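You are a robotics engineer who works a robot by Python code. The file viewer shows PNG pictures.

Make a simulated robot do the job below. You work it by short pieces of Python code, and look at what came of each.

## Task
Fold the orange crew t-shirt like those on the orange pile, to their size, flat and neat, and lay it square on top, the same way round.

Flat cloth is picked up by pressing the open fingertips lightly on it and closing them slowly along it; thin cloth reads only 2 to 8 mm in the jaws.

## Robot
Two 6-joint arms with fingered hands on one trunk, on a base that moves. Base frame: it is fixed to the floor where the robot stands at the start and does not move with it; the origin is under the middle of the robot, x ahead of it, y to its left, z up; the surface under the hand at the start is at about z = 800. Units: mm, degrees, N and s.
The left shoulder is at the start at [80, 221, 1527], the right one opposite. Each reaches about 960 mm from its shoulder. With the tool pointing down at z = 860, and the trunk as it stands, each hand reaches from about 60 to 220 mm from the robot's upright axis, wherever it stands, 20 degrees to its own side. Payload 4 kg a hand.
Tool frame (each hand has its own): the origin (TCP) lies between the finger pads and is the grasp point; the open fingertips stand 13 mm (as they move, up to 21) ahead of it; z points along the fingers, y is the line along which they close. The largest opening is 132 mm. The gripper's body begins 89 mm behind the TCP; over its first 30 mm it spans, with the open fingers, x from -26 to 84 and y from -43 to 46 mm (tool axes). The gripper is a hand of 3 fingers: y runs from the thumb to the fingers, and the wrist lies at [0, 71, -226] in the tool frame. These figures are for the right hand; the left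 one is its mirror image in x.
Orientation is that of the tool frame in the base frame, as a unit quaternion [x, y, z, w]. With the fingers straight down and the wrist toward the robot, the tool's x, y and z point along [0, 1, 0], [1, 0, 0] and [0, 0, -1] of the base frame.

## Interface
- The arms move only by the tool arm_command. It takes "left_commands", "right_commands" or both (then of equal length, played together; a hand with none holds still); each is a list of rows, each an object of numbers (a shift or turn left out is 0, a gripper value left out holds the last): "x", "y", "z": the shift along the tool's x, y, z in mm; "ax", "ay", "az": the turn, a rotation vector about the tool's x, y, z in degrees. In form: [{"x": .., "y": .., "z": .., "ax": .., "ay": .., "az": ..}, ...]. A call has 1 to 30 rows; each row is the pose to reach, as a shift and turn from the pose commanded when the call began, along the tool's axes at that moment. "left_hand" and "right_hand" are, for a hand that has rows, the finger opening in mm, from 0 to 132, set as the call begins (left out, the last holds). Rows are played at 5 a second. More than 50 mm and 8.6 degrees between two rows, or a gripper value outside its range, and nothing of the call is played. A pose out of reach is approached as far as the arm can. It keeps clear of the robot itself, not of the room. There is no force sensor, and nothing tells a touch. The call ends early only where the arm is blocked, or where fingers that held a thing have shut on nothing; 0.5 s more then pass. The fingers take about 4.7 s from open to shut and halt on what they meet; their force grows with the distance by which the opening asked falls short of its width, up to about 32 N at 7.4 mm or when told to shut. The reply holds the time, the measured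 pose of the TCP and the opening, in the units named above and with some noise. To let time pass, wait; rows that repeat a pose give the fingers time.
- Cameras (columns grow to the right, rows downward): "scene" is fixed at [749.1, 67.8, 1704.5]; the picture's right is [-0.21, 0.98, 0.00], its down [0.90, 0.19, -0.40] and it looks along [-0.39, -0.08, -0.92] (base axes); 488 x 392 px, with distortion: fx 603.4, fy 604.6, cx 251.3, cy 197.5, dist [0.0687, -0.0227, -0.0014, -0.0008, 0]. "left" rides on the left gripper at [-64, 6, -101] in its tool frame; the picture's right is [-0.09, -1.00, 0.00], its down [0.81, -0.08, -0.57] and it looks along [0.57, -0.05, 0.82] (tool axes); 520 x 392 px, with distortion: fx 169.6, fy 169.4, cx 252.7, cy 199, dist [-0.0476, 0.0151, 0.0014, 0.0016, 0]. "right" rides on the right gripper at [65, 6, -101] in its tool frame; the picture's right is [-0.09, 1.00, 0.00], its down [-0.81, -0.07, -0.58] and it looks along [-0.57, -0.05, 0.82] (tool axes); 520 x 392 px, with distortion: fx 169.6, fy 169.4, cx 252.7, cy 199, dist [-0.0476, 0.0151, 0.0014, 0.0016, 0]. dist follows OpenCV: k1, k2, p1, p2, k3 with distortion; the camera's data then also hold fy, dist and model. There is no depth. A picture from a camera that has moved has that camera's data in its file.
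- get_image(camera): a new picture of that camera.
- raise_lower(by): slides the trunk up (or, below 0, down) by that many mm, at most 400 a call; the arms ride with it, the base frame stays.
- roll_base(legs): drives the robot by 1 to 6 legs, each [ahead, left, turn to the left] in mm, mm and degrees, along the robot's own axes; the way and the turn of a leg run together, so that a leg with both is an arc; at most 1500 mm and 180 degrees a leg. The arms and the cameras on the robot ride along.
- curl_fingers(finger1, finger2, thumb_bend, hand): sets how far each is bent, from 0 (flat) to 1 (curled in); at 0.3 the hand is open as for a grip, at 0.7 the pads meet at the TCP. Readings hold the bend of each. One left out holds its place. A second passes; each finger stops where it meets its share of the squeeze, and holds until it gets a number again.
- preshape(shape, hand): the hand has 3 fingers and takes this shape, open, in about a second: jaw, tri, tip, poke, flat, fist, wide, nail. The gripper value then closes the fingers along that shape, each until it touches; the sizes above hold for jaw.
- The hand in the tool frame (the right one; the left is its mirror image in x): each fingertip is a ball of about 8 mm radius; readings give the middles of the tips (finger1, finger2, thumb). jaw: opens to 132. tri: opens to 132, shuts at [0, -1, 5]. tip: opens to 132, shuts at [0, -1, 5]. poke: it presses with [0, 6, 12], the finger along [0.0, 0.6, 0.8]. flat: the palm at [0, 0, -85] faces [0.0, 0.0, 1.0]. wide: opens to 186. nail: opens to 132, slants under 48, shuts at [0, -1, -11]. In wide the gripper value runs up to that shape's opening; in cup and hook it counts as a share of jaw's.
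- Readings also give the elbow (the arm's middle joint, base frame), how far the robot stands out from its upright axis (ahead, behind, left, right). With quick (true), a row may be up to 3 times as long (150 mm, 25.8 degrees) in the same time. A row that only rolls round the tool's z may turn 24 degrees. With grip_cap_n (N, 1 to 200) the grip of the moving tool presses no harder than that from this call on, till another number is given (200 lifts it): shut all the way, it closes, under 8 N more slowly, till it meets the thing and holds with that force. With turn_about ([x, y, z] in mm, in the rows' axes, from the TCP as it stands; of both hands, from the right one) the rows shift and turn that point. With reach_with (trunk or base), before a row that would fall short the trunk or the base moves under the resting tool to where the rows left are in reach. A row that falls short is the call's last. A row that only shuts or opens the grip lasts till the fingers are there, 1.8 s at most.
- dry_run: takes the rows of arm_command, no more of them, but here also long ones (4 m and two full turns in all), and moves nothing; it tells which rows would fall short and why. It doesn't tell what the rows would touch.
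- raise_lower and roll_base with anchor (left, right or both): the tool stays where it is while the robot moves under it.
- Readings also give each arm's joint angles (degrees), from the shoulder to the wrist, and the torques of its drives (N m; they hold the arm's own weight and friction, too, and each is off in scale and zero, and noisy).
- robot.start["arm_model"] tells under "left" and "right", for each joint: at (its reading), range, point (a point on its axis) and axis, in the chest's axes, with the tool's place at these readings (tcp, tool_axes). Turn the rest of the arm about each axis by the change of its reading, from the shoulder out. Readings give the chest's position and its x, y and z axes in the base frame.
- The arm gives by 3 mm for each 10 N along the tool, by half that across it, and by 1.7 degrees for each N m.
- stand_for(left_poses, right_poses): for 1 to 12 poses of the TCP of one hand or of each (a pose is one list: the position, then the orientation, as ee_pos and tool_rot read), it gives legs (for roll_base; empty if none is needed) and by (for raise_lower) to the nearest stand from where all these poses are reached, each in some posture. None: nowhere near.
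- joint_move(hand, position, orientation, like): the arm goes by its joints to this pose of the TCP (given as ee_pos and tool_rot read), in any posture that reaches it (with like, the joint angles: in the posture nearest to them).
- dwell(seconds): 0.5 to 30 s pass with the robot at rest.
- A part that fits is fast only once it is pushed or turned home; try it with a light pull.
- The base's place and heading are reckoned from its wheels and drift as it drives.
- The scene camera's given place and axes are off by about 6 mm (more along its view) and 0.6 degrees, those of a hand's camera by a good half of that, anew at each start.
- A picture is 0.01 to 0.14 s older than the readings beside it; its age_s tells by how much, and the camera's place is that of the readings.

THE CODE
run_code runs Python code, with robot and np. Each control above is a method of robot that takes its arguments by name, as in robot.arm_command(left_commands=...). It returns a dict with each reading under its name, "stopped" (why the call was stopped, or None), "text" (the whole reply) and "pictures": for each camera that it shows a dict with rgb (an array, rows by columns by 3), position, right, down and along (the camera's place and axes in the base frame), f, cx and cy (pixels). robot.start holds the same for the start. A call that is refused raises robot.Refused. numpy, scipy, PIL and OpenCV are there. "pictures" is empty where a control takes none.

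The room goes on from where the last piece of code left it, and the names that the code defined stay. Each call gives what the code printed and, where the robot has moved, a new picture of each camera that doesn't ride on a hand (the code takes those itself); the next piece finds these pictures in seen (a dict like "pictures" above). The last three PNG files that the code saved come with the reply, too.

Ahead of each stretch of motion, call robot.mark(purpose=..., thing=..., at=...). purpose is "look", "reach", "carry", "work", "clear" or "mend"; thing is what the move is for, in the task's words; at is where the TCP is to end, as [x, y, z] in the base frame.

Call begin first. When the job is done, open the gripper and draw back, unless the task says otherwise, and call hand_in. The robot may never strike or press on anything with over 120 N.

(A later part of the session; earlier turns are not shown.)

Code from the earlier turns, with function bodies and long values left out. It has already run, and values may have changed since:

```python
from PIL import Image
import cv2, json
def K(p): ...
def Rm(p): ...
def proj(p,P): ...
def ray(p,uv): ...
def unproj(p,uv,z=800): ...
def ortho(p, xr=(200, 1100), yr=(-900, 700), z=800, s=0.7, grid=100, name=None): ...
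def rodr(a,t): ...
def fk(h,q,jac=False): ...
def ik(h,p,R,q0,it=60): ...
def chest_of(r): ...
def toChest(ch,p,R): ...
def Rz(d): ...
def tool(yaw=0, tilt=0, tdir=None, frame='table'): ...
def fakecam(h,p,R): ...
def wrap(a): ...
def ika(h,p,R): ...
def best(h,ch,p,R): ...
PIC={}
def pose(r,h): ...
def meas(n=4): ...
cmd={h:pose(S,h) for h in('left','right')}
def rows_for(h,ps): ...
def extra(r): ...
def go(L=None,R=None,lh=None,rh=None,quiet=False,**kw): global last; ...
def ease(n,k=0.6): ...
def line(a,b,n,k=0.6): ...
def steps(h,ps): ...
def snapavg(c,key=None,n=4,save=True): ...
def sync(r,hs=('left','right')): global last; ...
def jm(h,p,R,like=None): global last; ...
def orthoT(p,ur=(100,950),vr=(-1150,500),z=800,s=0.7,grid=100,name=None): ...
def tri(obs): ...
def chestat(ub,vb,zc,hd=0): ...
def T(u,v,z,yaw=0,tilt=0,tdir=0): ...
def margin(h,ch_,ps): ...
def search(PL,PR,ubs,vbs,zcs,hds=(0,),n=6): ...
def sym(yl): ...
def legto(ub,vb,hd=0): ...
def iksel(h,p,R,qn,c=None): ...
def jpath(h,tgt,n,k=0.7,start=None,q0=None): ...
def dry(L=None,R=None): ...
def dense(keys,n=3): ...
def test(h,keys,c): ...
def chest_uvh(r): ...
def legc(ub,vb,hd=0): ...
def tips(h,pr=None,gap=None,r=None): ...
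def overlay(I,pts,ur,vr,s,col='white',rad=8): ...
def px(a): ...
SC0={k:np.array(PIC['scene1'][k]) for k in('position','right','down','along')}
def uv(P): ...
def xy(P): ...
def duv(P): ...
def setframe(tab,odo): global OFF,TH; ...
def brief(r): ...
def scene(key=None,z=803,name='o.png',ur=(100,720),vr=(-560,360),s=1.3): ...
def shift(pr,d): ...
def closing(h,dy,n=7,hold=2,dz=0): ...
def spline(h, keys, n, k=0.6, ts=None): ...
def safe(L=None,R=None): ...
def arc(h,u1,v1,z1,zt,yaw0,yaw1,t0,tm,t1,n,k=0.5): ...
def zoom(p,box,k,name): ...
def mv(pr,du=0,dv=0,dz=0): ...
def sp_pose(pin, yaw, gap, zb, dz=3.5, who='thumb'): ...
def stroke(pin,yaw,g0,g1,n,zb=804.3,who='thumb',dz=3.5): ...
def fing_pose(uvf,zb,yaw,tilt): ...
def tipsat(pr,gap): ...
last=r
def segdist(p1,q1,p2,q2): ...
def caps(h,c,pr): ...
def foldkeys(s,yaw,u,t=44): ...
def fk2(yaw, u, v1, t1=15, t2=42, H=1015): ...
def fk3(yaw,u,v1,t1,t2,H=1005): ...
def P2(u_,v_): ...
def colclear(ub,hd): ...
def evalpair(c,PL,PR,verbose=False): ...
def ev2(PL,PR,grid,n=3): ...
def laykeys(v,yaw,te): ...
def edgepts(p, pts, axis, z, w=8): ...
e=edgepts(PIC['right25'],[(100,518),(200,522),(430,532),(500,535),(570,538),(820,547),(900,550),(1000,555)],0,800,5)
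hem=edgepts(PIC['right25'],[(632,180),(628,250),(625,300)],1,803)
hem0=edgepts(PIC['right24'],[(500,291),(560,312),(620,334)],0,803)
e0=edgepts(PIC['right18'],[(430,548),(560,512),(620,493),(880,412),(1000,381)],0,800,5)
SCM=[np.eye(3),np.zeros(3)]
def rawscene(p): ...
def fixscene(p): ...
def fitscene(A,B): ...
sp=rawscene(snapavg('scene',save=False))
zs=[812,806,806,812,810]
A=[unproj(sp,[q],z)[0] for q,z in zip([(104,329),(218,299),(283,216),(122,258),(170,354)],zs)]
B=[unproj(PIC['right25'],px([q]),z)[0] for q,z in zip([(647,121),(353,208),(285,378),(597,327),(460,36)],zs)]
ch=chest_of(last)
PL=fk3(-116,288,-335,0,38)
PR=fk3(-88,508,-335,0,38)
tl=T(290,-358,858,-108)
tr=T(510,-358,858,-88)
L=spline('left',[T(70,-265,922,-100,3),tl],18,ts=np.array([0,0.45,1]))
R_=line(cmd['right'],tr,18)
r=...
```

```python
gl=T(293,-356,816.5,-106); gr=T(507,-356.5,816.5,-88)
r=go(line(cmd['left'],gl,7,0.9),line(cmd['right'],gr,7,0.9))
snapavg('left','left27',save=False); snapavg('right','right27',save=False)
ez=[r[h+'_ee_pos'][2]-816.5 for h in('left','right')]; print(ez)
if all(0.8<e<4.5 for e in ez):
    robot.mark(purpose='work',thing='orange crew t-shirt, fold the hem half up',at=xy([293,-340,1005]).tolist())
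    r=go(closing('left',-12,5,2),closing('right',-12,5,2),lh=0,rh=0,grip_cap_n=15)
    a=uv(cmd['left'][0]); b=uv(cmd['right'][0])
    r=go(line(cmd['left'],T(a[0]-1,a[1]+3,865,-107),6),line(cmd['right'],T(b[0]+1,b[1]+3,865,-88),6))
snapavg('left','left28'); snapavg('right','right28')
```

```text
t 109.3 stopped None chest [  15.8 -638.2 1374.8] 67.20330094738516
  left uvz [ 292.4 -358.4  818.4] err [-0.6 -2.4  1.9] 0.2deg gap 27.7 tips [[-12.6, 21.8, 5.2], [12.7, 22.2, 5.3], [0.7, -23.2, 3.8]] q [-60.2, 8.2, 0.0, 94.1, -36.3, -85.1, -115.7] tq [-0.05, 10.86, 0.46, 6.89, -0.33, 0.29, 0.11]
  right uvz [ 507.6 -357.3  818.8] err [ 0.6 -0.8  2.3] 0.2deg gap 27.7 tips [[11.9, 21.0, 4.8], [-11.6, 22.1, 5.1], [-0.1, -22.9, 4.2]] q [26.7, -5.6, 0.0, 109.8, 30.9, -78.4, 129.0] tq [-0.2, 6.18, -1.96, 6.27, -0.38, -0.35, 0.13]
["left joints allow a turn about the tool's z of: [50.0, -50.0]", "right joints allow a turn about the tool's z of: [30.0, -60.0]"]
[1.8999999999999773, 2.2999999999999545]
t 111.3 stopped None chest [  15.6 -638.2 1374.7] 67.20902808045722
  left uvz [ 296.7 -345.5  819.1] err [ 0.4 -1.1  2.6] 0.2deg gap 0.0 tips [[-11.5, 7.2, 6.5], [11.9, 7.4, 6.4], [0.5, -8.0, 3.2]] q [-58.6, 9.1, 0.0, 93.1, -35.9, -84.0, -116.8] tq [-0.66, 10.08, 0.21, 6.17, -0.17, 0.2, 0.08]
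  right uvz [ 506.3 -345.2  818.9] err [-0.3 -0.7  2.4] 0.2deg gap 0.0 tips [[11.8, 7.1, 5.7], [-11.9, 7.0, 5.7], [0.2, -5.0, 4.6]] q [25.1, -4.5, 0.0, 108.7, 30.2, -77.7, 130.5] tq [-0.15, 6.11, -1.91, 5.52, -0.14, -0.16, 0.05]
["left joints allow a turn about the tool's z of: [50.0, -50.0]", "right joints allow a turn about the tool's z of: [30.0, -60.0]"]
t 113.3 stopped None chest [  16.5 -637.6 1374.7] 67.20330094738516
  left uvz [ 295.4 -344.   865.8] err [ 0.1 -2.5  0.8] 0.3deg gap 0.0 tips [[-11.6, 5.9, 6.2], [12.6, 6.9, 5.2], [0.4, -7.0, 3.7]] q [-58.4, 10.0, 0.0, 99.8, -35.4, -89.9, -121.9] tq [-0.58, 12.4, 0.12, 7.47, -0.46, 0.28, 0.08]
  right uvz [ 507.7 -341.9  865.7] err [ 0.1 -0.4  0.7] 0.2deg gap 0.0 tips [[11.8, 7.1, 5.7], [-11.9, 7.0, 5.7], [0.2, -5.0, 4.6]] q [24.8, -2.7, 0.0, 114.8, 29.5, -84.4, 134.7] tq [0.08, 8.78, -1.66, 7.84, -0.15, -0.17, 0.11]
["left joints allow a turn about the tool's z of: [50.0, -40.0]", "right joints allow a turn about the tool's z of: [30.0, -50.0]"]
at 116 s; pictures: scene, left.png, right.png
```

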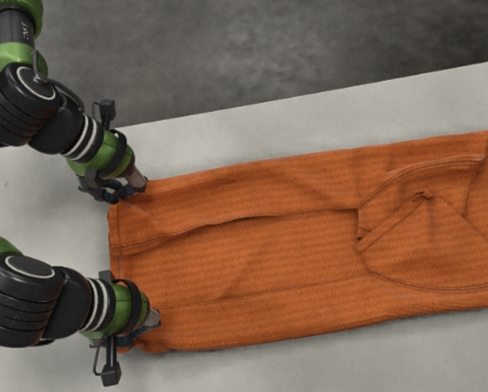

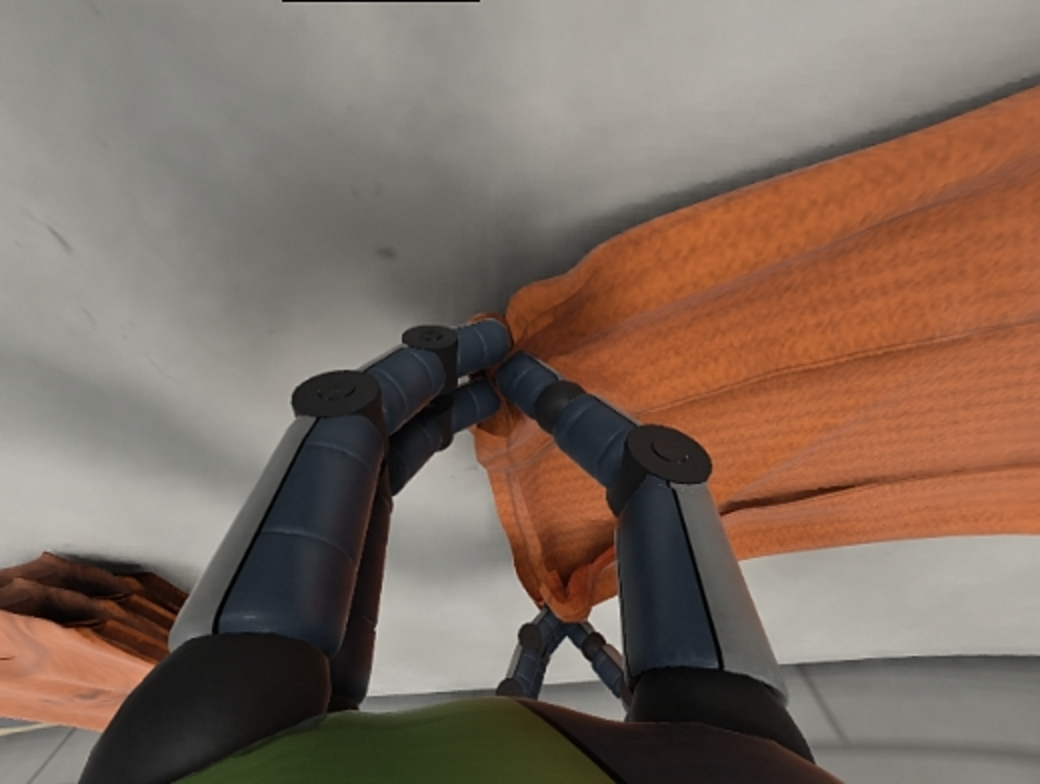

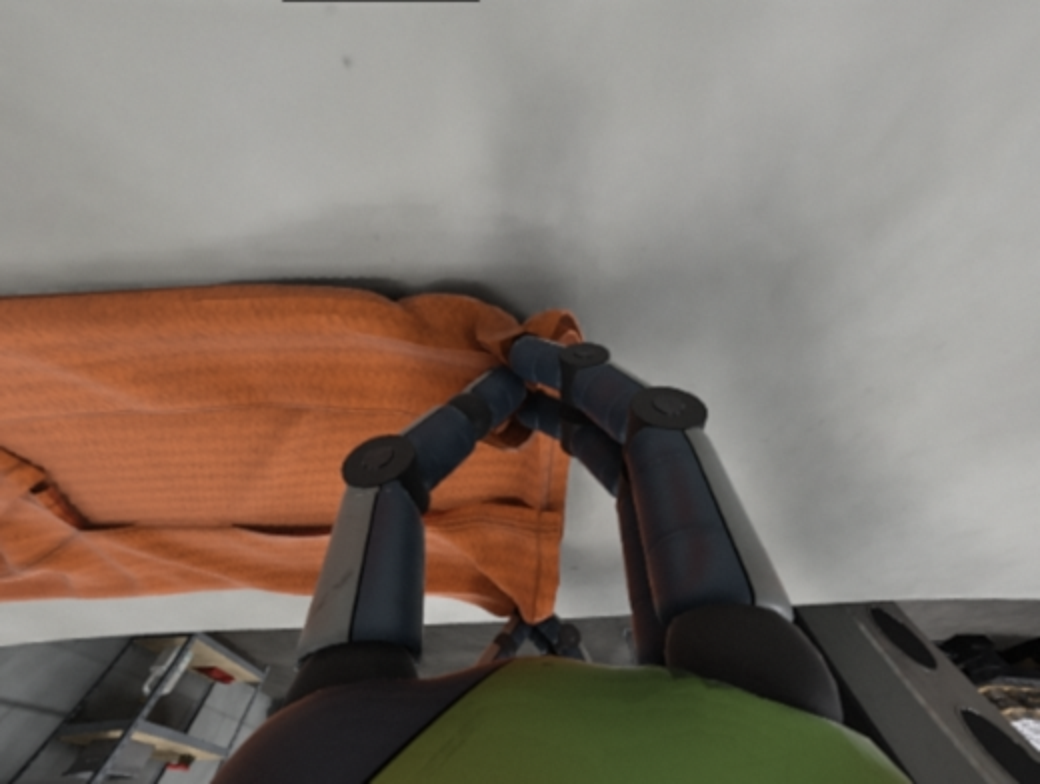

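```python
ch=chest_of(last)
tl=T(286,-322,1005,-112); tr=T(510,-322,1005,-88)
L=line(cmd['left'],tl,11); R_=line(cmd['right'],tr,11)
print(evalpair(ch,[tl,T(286,-187,840,-112,38,-90)],[tr,T(510,-187,840,-88,38,-90)]))
if safe(L,R_):
    r=go(L,R_)
    snapavg('left','left29'); snapavg('right','right29'); scene('scene29',z=806)
```

```text
(11.4, 98, 172, 303, 68)
dry True [(16.7, 0.6), (16.7, 0.0)] 
t 121.6 stopped None chest [  16.8 -637.2 1374.7] 67.20330094738516
  left uvz [ 285.9 -324.2 1005.4] err [-0.1 -2.2  0.4] 0.2deg gap 0.0 tips [[-11.6, 5.9, 6.2], [12.6, 6.9, 5.2], [0.4, -7.0, 3.7]] q [-55.1, 17.3, 0.0, 115.3, -33.3, -104.8, -140.8] tq [-0.06, 13.42, 0.21, 6.5, -0.3, 0.36, 0.11]
  right uvz [ 510.  -322.8 1005.4] err [-0.  -0.8  0.4] 0.3deg gap 0.0 tips [[11.8, 7.1, 5.7], [-11.9, 7.0, 5.7], [0.2, -5.0, 4.6]] q [22.8, 9.9, 0.0, 126.3, 29.4, -104.7, 147.8] tq [0.08, 11.85, -2.09, 6.9, -0.28, -0.12, 0.09]
["left joints allow a turn about the tool's z of: [40.0, -20.0]", "right joints allow a turn about the tool's z of: [30.0, -20.0]"]
at 126 s; pictures: scene, left.png, right.png, o.png
```

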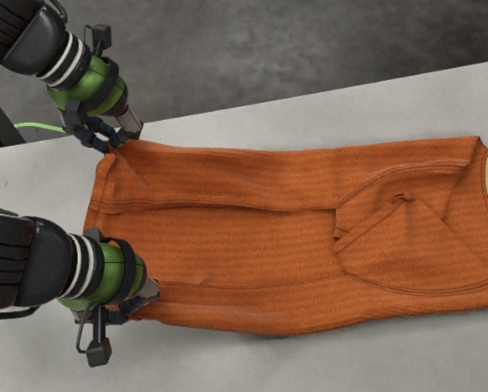

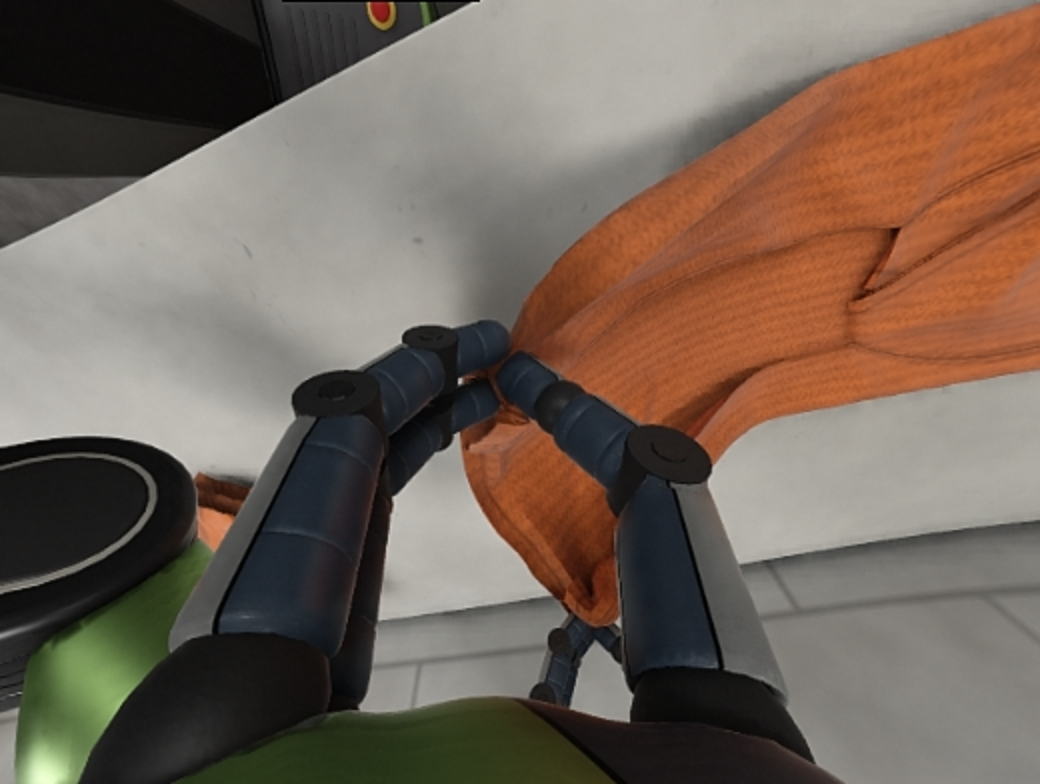

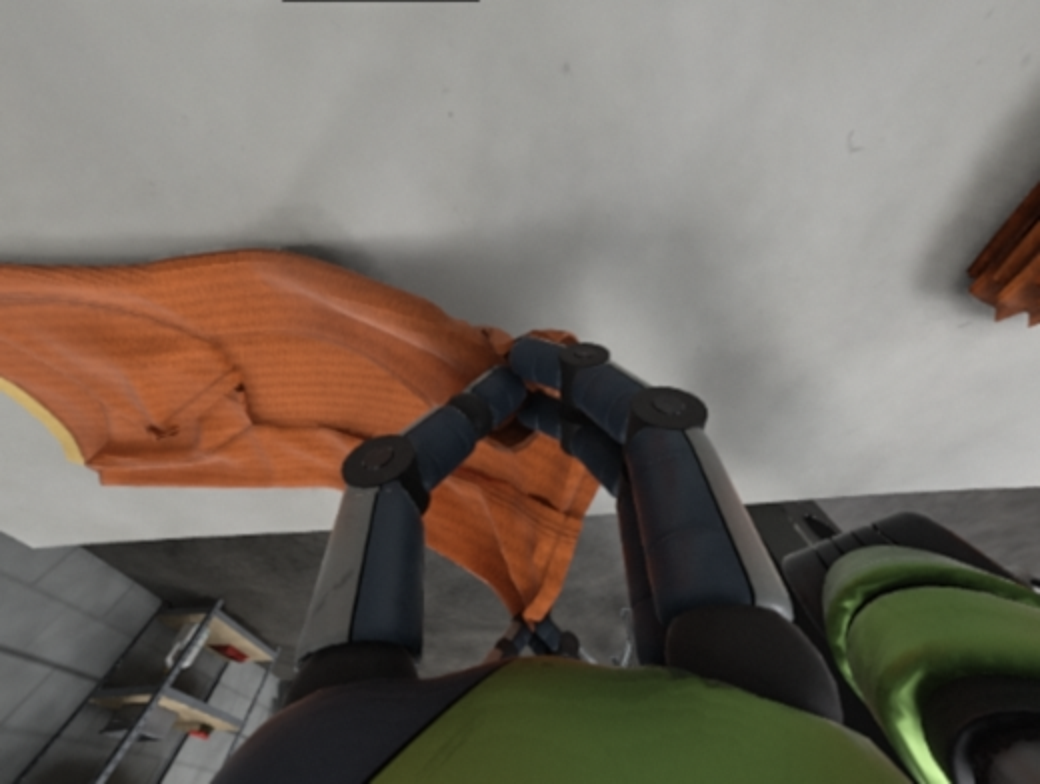

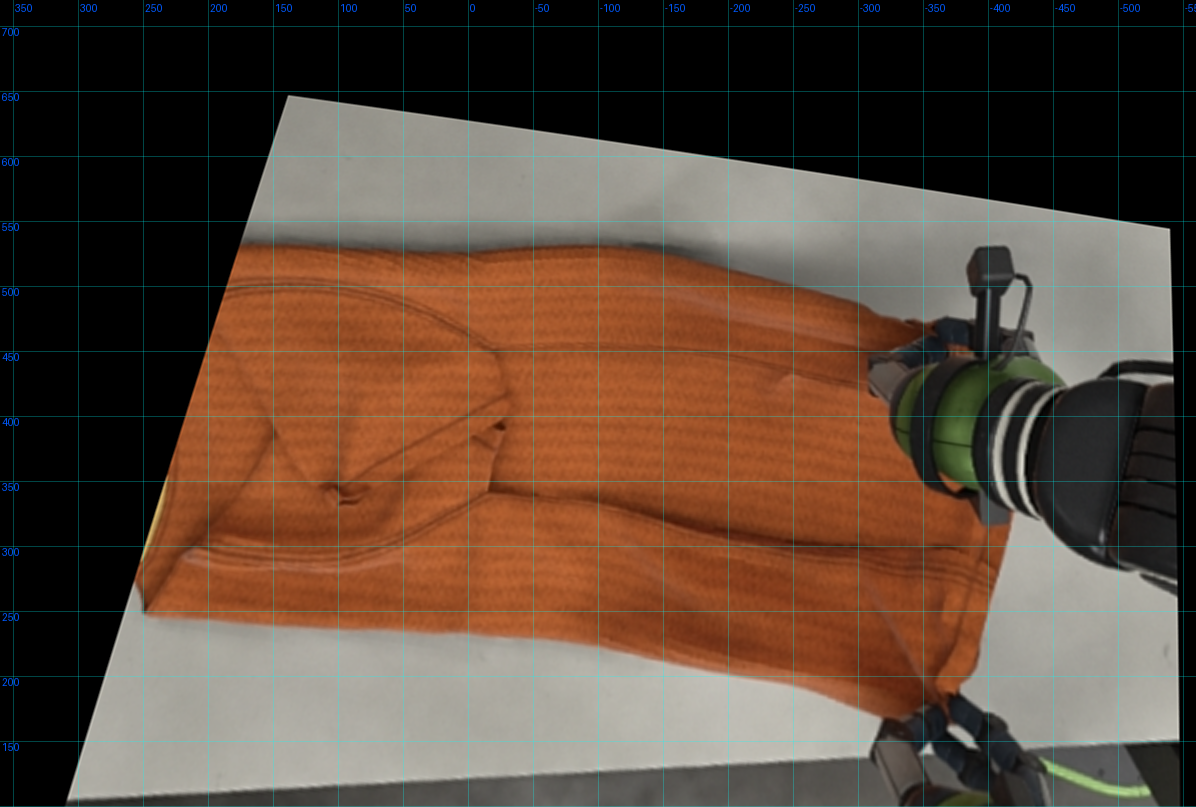

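```python
p,h=chest_uvh(last); leg=legc(p[0]-10,p[1]+370,h); leg[2]=0; print(leg)
robot.mark(purpose='work',thing='orange crew t-shirt, fold the hem half up',at=xy([276,183,840]).tolist())
r=robot.roll_base(legs=[leg]); sync(r); brief(r); extra(r); ch=chest_of(r)
snapavg('left','left30'); snapavg('right','right30'); scene('scene30',z=806)
```

```text
[337.2, 152.6, 0]
t 129.1 stopped None chest [  10.9 -266.1 1374.7] 67.95442969223068
  left uvz [ 276.    50.3 1005.4] err [0. 0. 0.] 0.0deg gap 0.0 tips [[-11.6, 5.9, 6.2], [12.6, 6.9, 5.2], [0.4, -7.0, 3.7]] q [-55.1, 17.4, 0.0, 115.3, -33.3, -104.8, -140.9] tq [-0.8, 13.05, 0.34, 6.69, -0.36, 0.37, 0.13]
  right uvz [ 500.1   54.8 1005.2] err [0. 0. 0.] 0.0deg gap 0.0 tips [[11.8, 7.1, 5.7], [-11.9, 7.0, 5.7], [0.2, -5.0, 4.6]] q [22.8, 9.9, 0.0, 126.3, 29.4, -104.6, 147.9] tq [1.03, 10.81, -1.86, 6.87, -0.15, -0.13, 0.02]
at 129 s; pictures: scene, left.png, right.png, o.png
```

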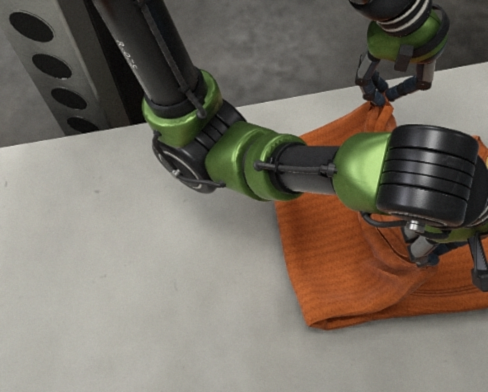

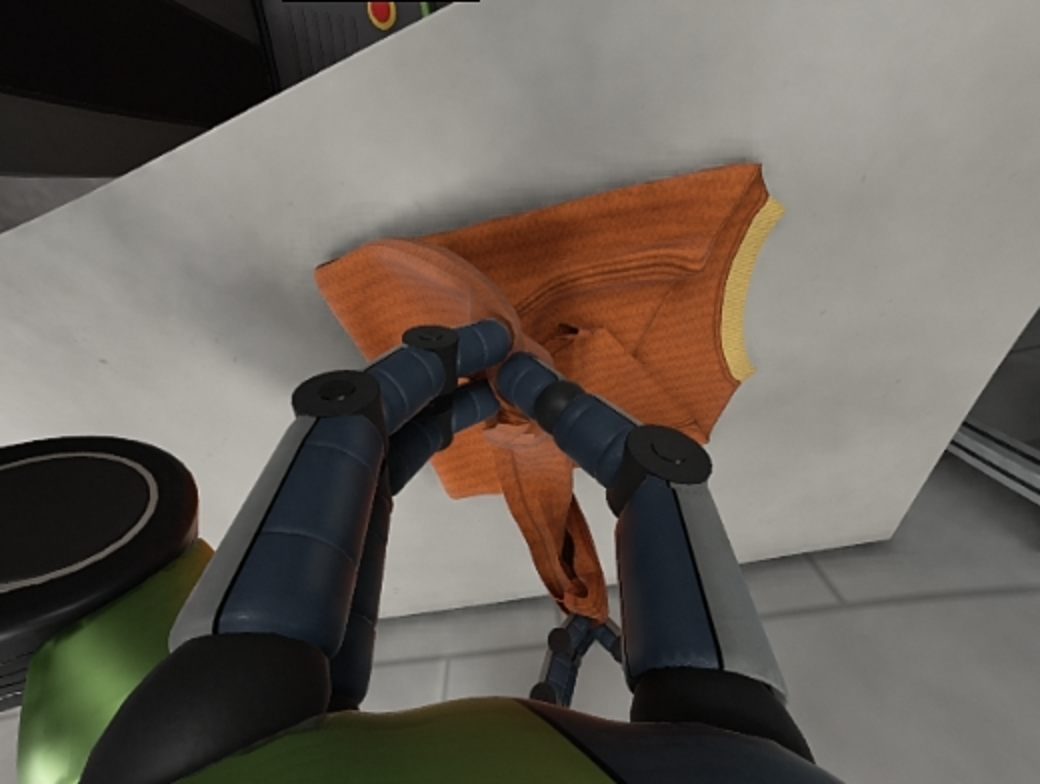

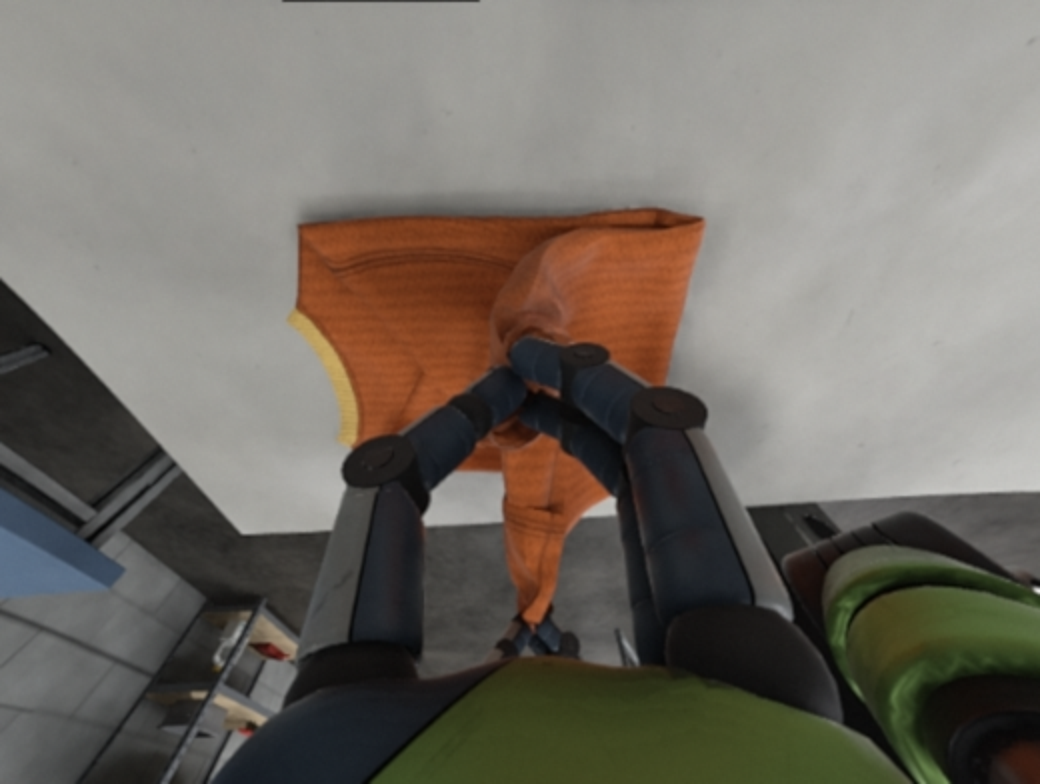

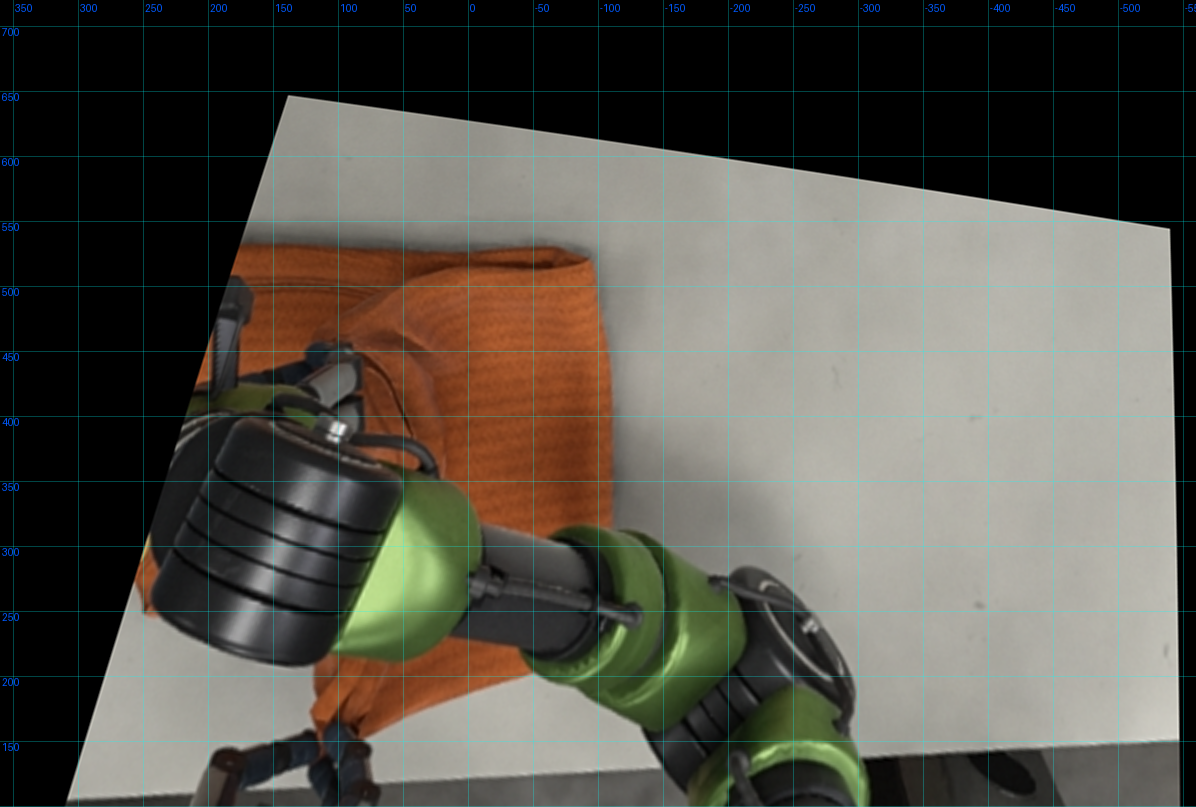

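```python
a=orthoT(PIC['left30'],ur=(180,580),vr=(-160,320),z=808,s=1.4,grid=50); b=orthoT(PIC['right30'],ur=(180,580),vr=(-160,320),z=808,s=1.4,grid=50)
Image.fromarray(np.hstack([np.array(a),np.array(b)])).save('o.png')
print('collar tips',uv(unproj(PIC['left30'],px([[785,210],[754,374]]),804)),uv(unproj(PIC['right30'],px([[287,320],[338,441]]),804)))
print('shoulder corners',uv(unproj(PIC['left30'],px([[761,165],[708,443]]),808)),uv(unproj(PIC['right30'],px([[299,226]]),808)))
print('fold far corner',tri([(PIC['left30'],px([452,498])),(PIC['right30'],px([704,219]))]))
for z in (810,820): print(z,'fold',uv(unproj(PIC['left30'],px([[316,270],[366,358]]),z)),uv(unproj(PIC['right30'],px([[704,219],[682,300],[668,385]]),z)))
```

```text
collar tips [[301.2 274.4 804. ]
 [459.4 269.7 804. ]] [[452.6 265.7 804. ]
 [297.8 266.1 804. ]]
shoulder corners [[263.3 249.2 808. ]
 [545.1 225.6 808. ]] [[532.5 220.6 808. ]]
fold far corner (array([527. , -91.5, 833.3]), [np.float64(0.3), np.float64(0.3)])
810 fold [[ 240.  -110.2  810. ]
 [ 329.3 -110.6  810. ]] [[ 523.9 -103.2  810. ]
 [ 458.2 -101.7  810. ]
 [ 367.1 -109.8  810. ]]
820 fold [[ 239.2 -104.3  820. ]
 [ 325.4 -104.6  820. ]] [[ 525.3  -98.   820. ]
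 [ 461.7  -96.6  820. ]
 [ 373.7 -104.3  820. ]]
at 129 s; pictures: o.png
```

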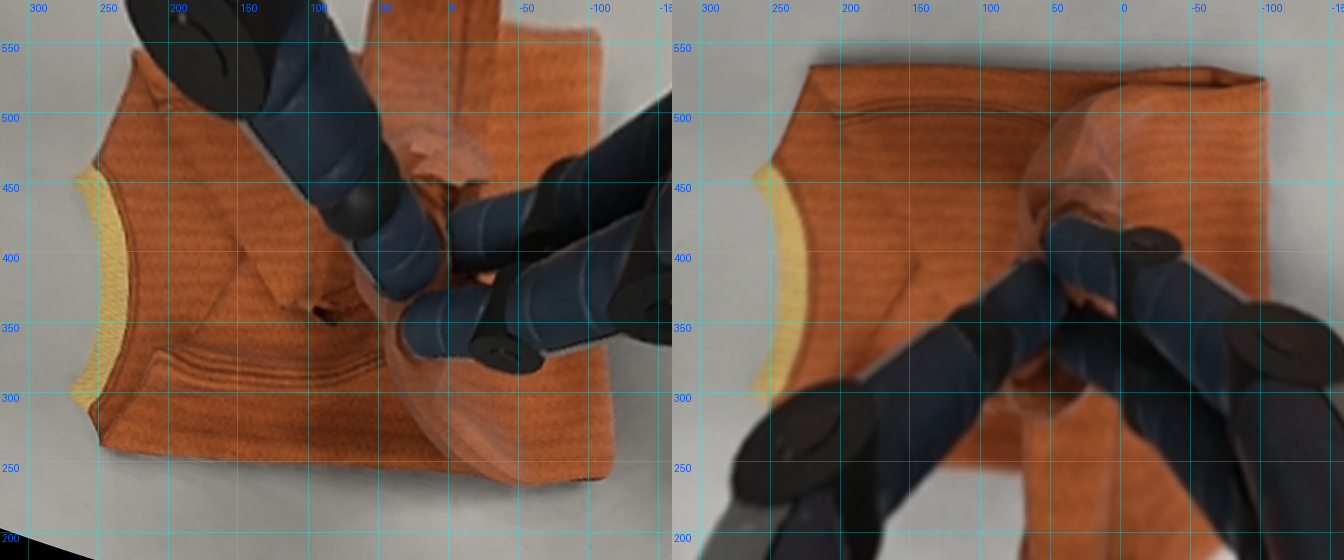

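```python
ts=np.array([0,0.4,0.72,1])
L=spline('left',[T(280,118,935,-110,14,-90),T(283,160,878,-108,29,-90),T(285,184,843,-106,40,-90)],16,ts=ts)
R_=spline('right',[T(503,119,935,-88,14,-90),T(506,160,878,-88,29,-90),T(507,183,843,-88,40,-90)],16,ts=ts)
print(evalpair(ch,L,R_))
if safe(L,R_):
    r=go(L,R_)
    snapavg('left','left31'); snapavg('right','right31'); scene('scene31',z=815)
```

```text
(11.6, 98, 175, 306, 69)
dry True [(19.1, 3.8), (18.9, 3.8)] 
t 133.1 stopped None chest [  11.3 -265.3 1374.7] 67.94870494958877
  left uvz [285.5 183.6 843.5] err [ 0.5 -0.4  0.5] 0.3deg gap 0.0 tips [[-11.6, 5.9, 6.2], [12.6, 6.9, 5.2], [0.4, -7.0, 3.7]] q [-26.0, 32.4, 0.0, 61.2, 7.7, -86.3, -144.3] tq [-0.24, 17.72, 0.17, 7.88, 0.11, 0.02, 0.22]
  right uvz [506.9 182.2 843.3] err [-0.1 -0.8  0.3] 0.4deg gap 0.0 tips [[11.8, 7.1, 5.7], [-11.9, 7.0, 5.7], [0.2, -5.0, 4.6]] q [3.7, 39.0, 0.0, 50.2, 1.2, -89.3, 152.7] tq [0.34, 20.67, -1.81, 7.56, -0.5, -0.48, 0.03]
["left joints allow a turn about the tool's z of: [30.0, -60.0]", "right joints allow a turn about the tool's z of: [20.0, -40.0]"]
at 137 s; pictures: scene, left.png, right.png, o.png
```

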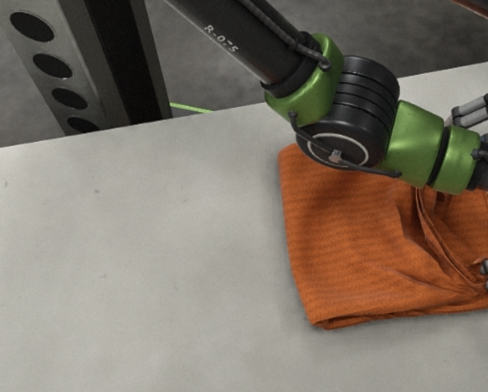

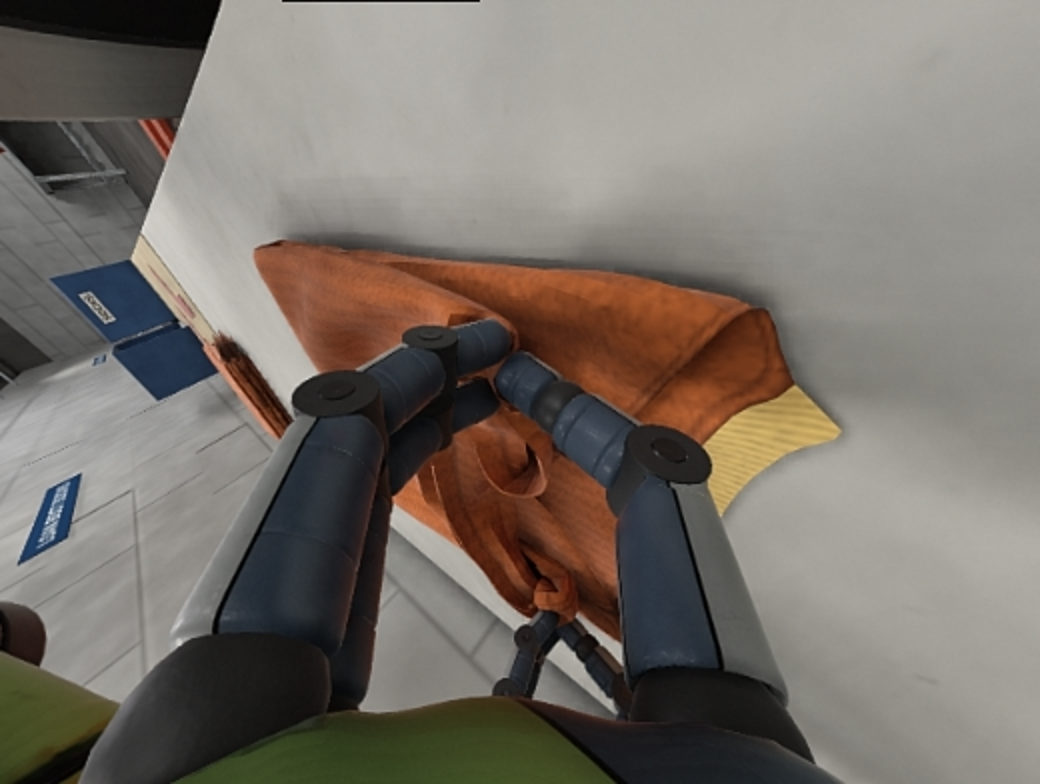

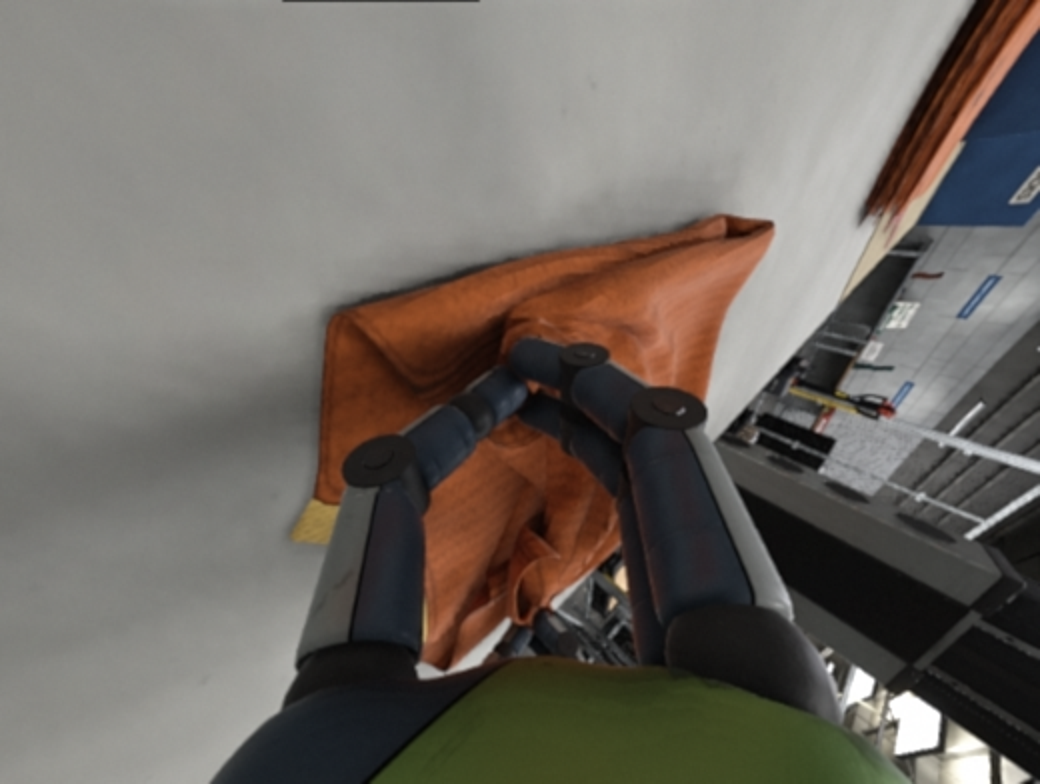

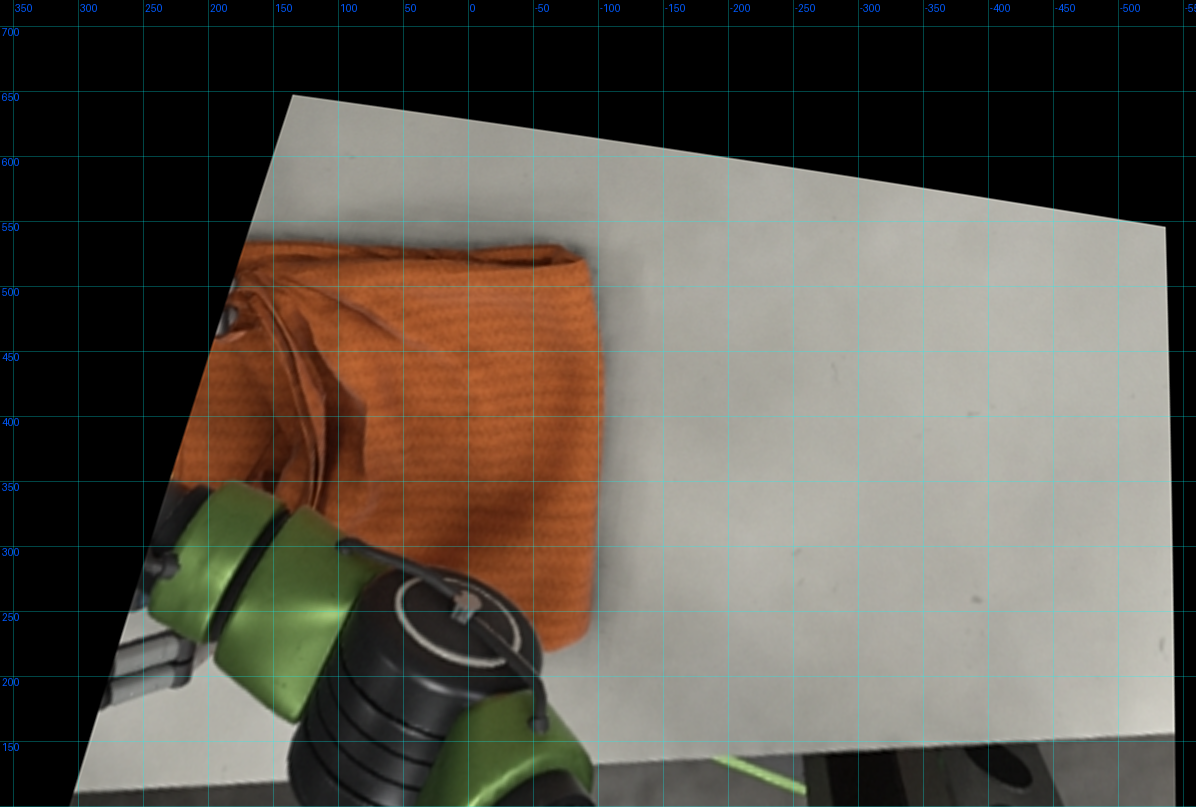

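```python
zoom(PIC['scene31'],(360,160,488,335),6,'z1.png')
zoom(PIC['left31'],(180,150,330,330),6,'z2.png')
zoom(PIC['right31'],(200,140,360,340),5,'z3.png')
```

```text
at 137 s; pictures: z1.png, z2.png, z3.png
```

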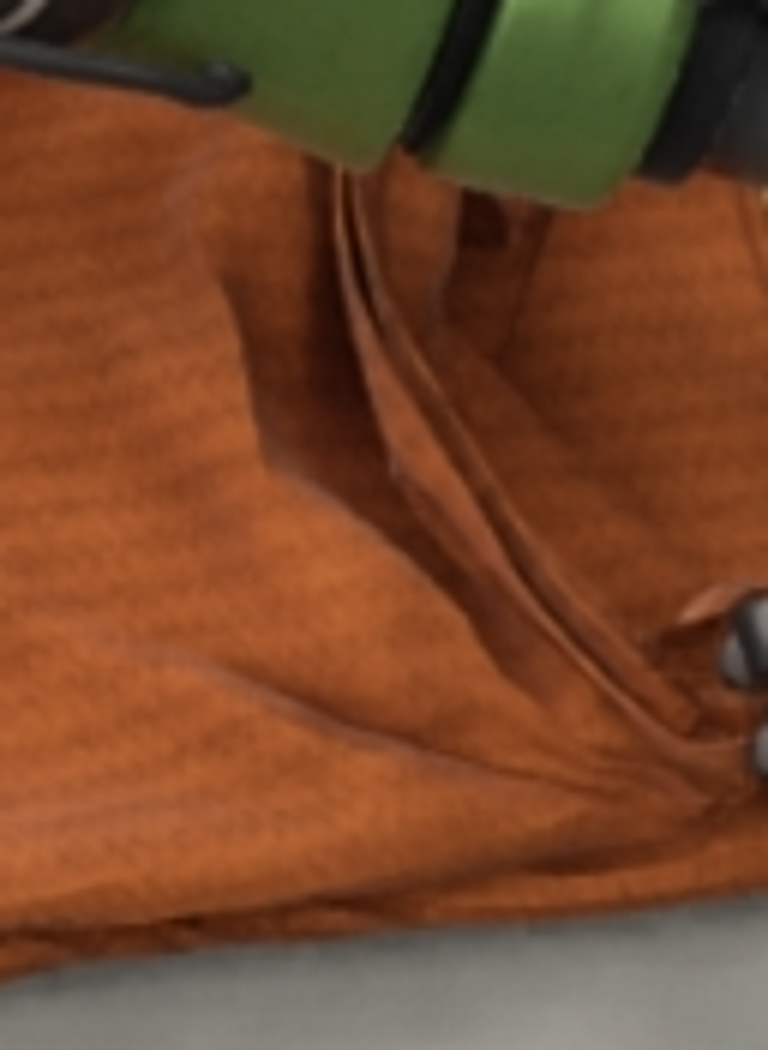

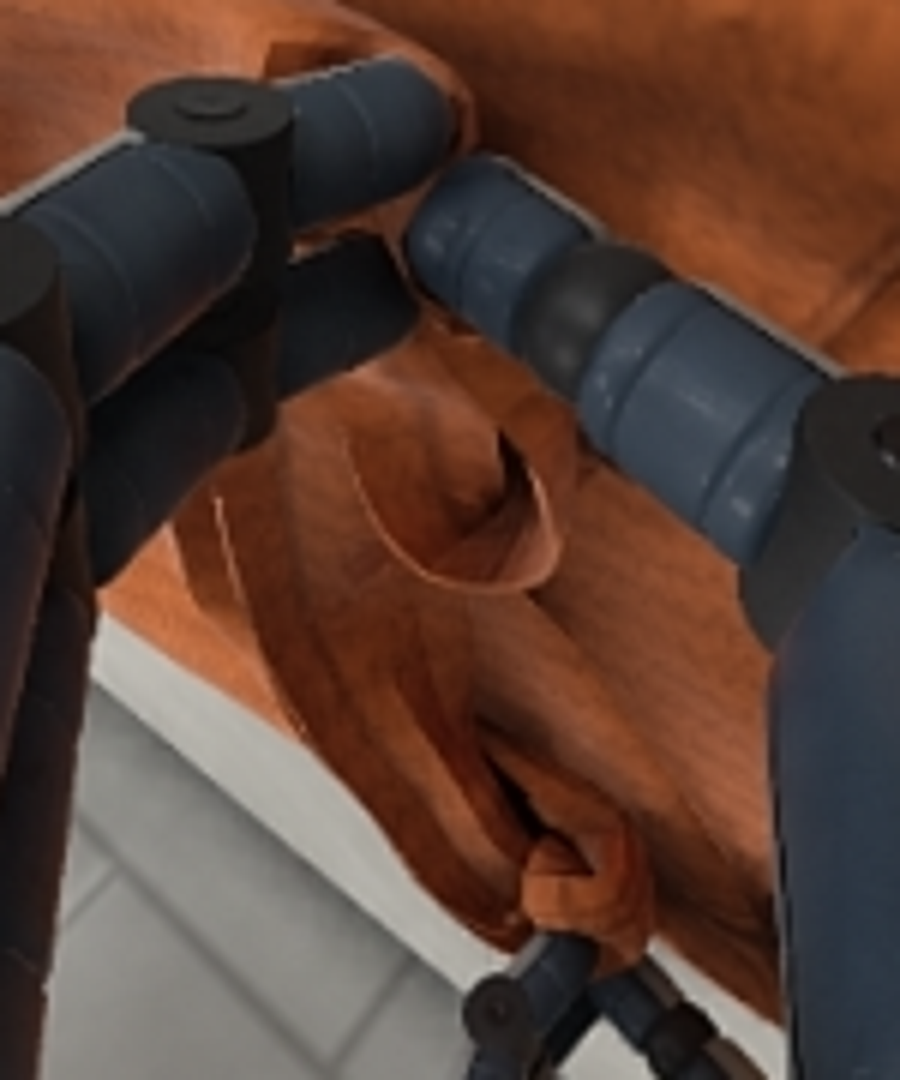

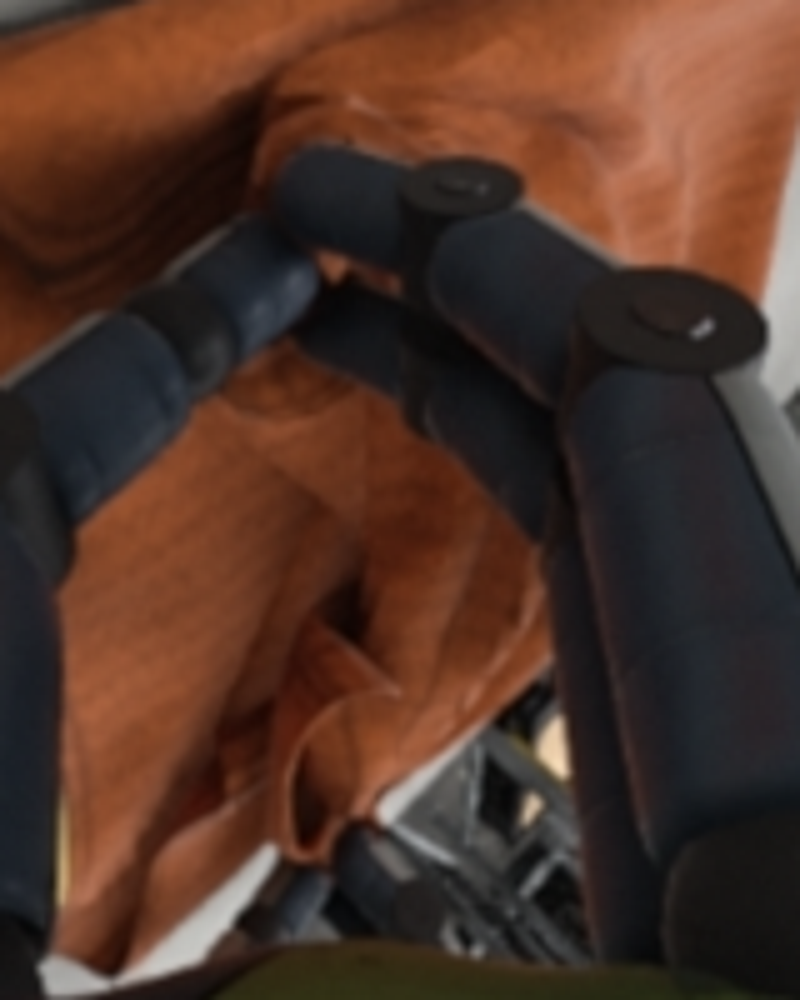

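```python
ts=np.array([0,0.6,1])
L=spline('left',[T(268,186,858,-104,46,-90),T(262,190,846,-104,50,-90)],10,ts=ts)
R_=spline('right',[T(520,184,858,-88,46,-90),T(524,187,846,-88,50,-90)],10,ts=ts)
print(evalpair(ch,L,R_))
if safe(L,R_):
    r=go(L,R_)
    snapavg('left','left32'); snapavg('right','right32'); scene('scene32',z=815)
```

```text
(np.float64(-110.70006988339003), -99, -99, -99, -99)
dry False [(5.0, 1.4), (4.5, 1.3)] right hand would fall short: row 9, 10 (row 9: the arm is stretched; short by 5.0 mm and 1.0 degrees; the last pose is in reach with the trunk moved by -50.0 mm; with reach_with the robot looks for a place from which the rows are in reach)
left fingertips at the last pose, as now bent (base frame): [[142.0, 252.0, 845.0], [164.0, 258.0, 850.0], [152.0, 265.0, 839.0]]
right fingertips at the last pose, as now bent (base frame): [[405.0, 366.0, 848.0], [384.0, 355.0, 848.0], [390.0, 369.0, 840.0]]
at 140 s; pictures: scene
```

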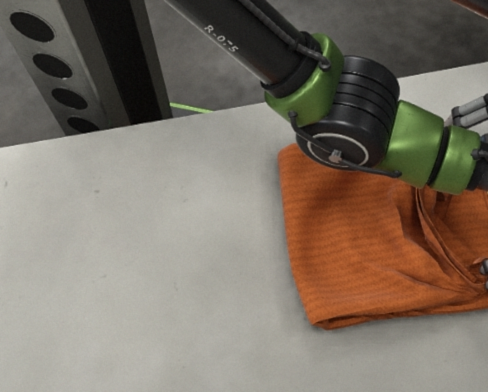

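```python
L=spline('left',[T(268,186,858,-104,45,-90),T(262,189,846,-104,48,-90)],10,ts=ts)
R_=spline('right',[T(520,184,858,-90,42,-90),T(524,186,846,-92,43,-90)],10,ts=ts)
print(evalpair(ch,L,R_))
if safe(L,R_):
    r=go(L,R_)
    snapavg('left','left32'); snapavg('right','right32'); scene('scene32',z=815)
```

```text
(5.9, 111, 301, 289, 62)
dry True [(5.0, 1.2), (4.5, 0.7)] 
t 146.4 stopped None chest [  11.3 -265.  1374.7] 67.94870494958877
  left uvz [262.5 188.6 846.8] err [ 0.5 -0.4  0.8] 0.4deg gap 0.0 tips [[-11.6, 5.9, 6.2], [13.3, 7.6, 6.0], [0.3, -6.2, 3.8]] q [-22.3, 34.4, 0.0, 56.1, 12.3, -90.1, -145.8] tq [-0.23, 18.18, -0.14, 7.63, 0.25, -0.1, 0.15]
  right uvz [523.8 185.5 846.9] err [-0.2 -0.5  0.9] 0.5deg gap 0.0 tips [[11.8, 7.1, 5.7], [-11.9, 7.0, 5.7], [0.2, -5.0, 4.6]] q [4.2, 44.1, 0.0, 40.7, -2.2, -86.6, 155.3] tq [0.45, 21.24, -1.79, 7.56, -0.63, -0.59, 0.05]
["left joints allow a turn about the tool's z of: [20.0, -50.0]", "right joints allow a turn about the tool's z of: [10.0, -20.0]"]
at 146 s; pictures: scene, left.png, right.png, o.png
```

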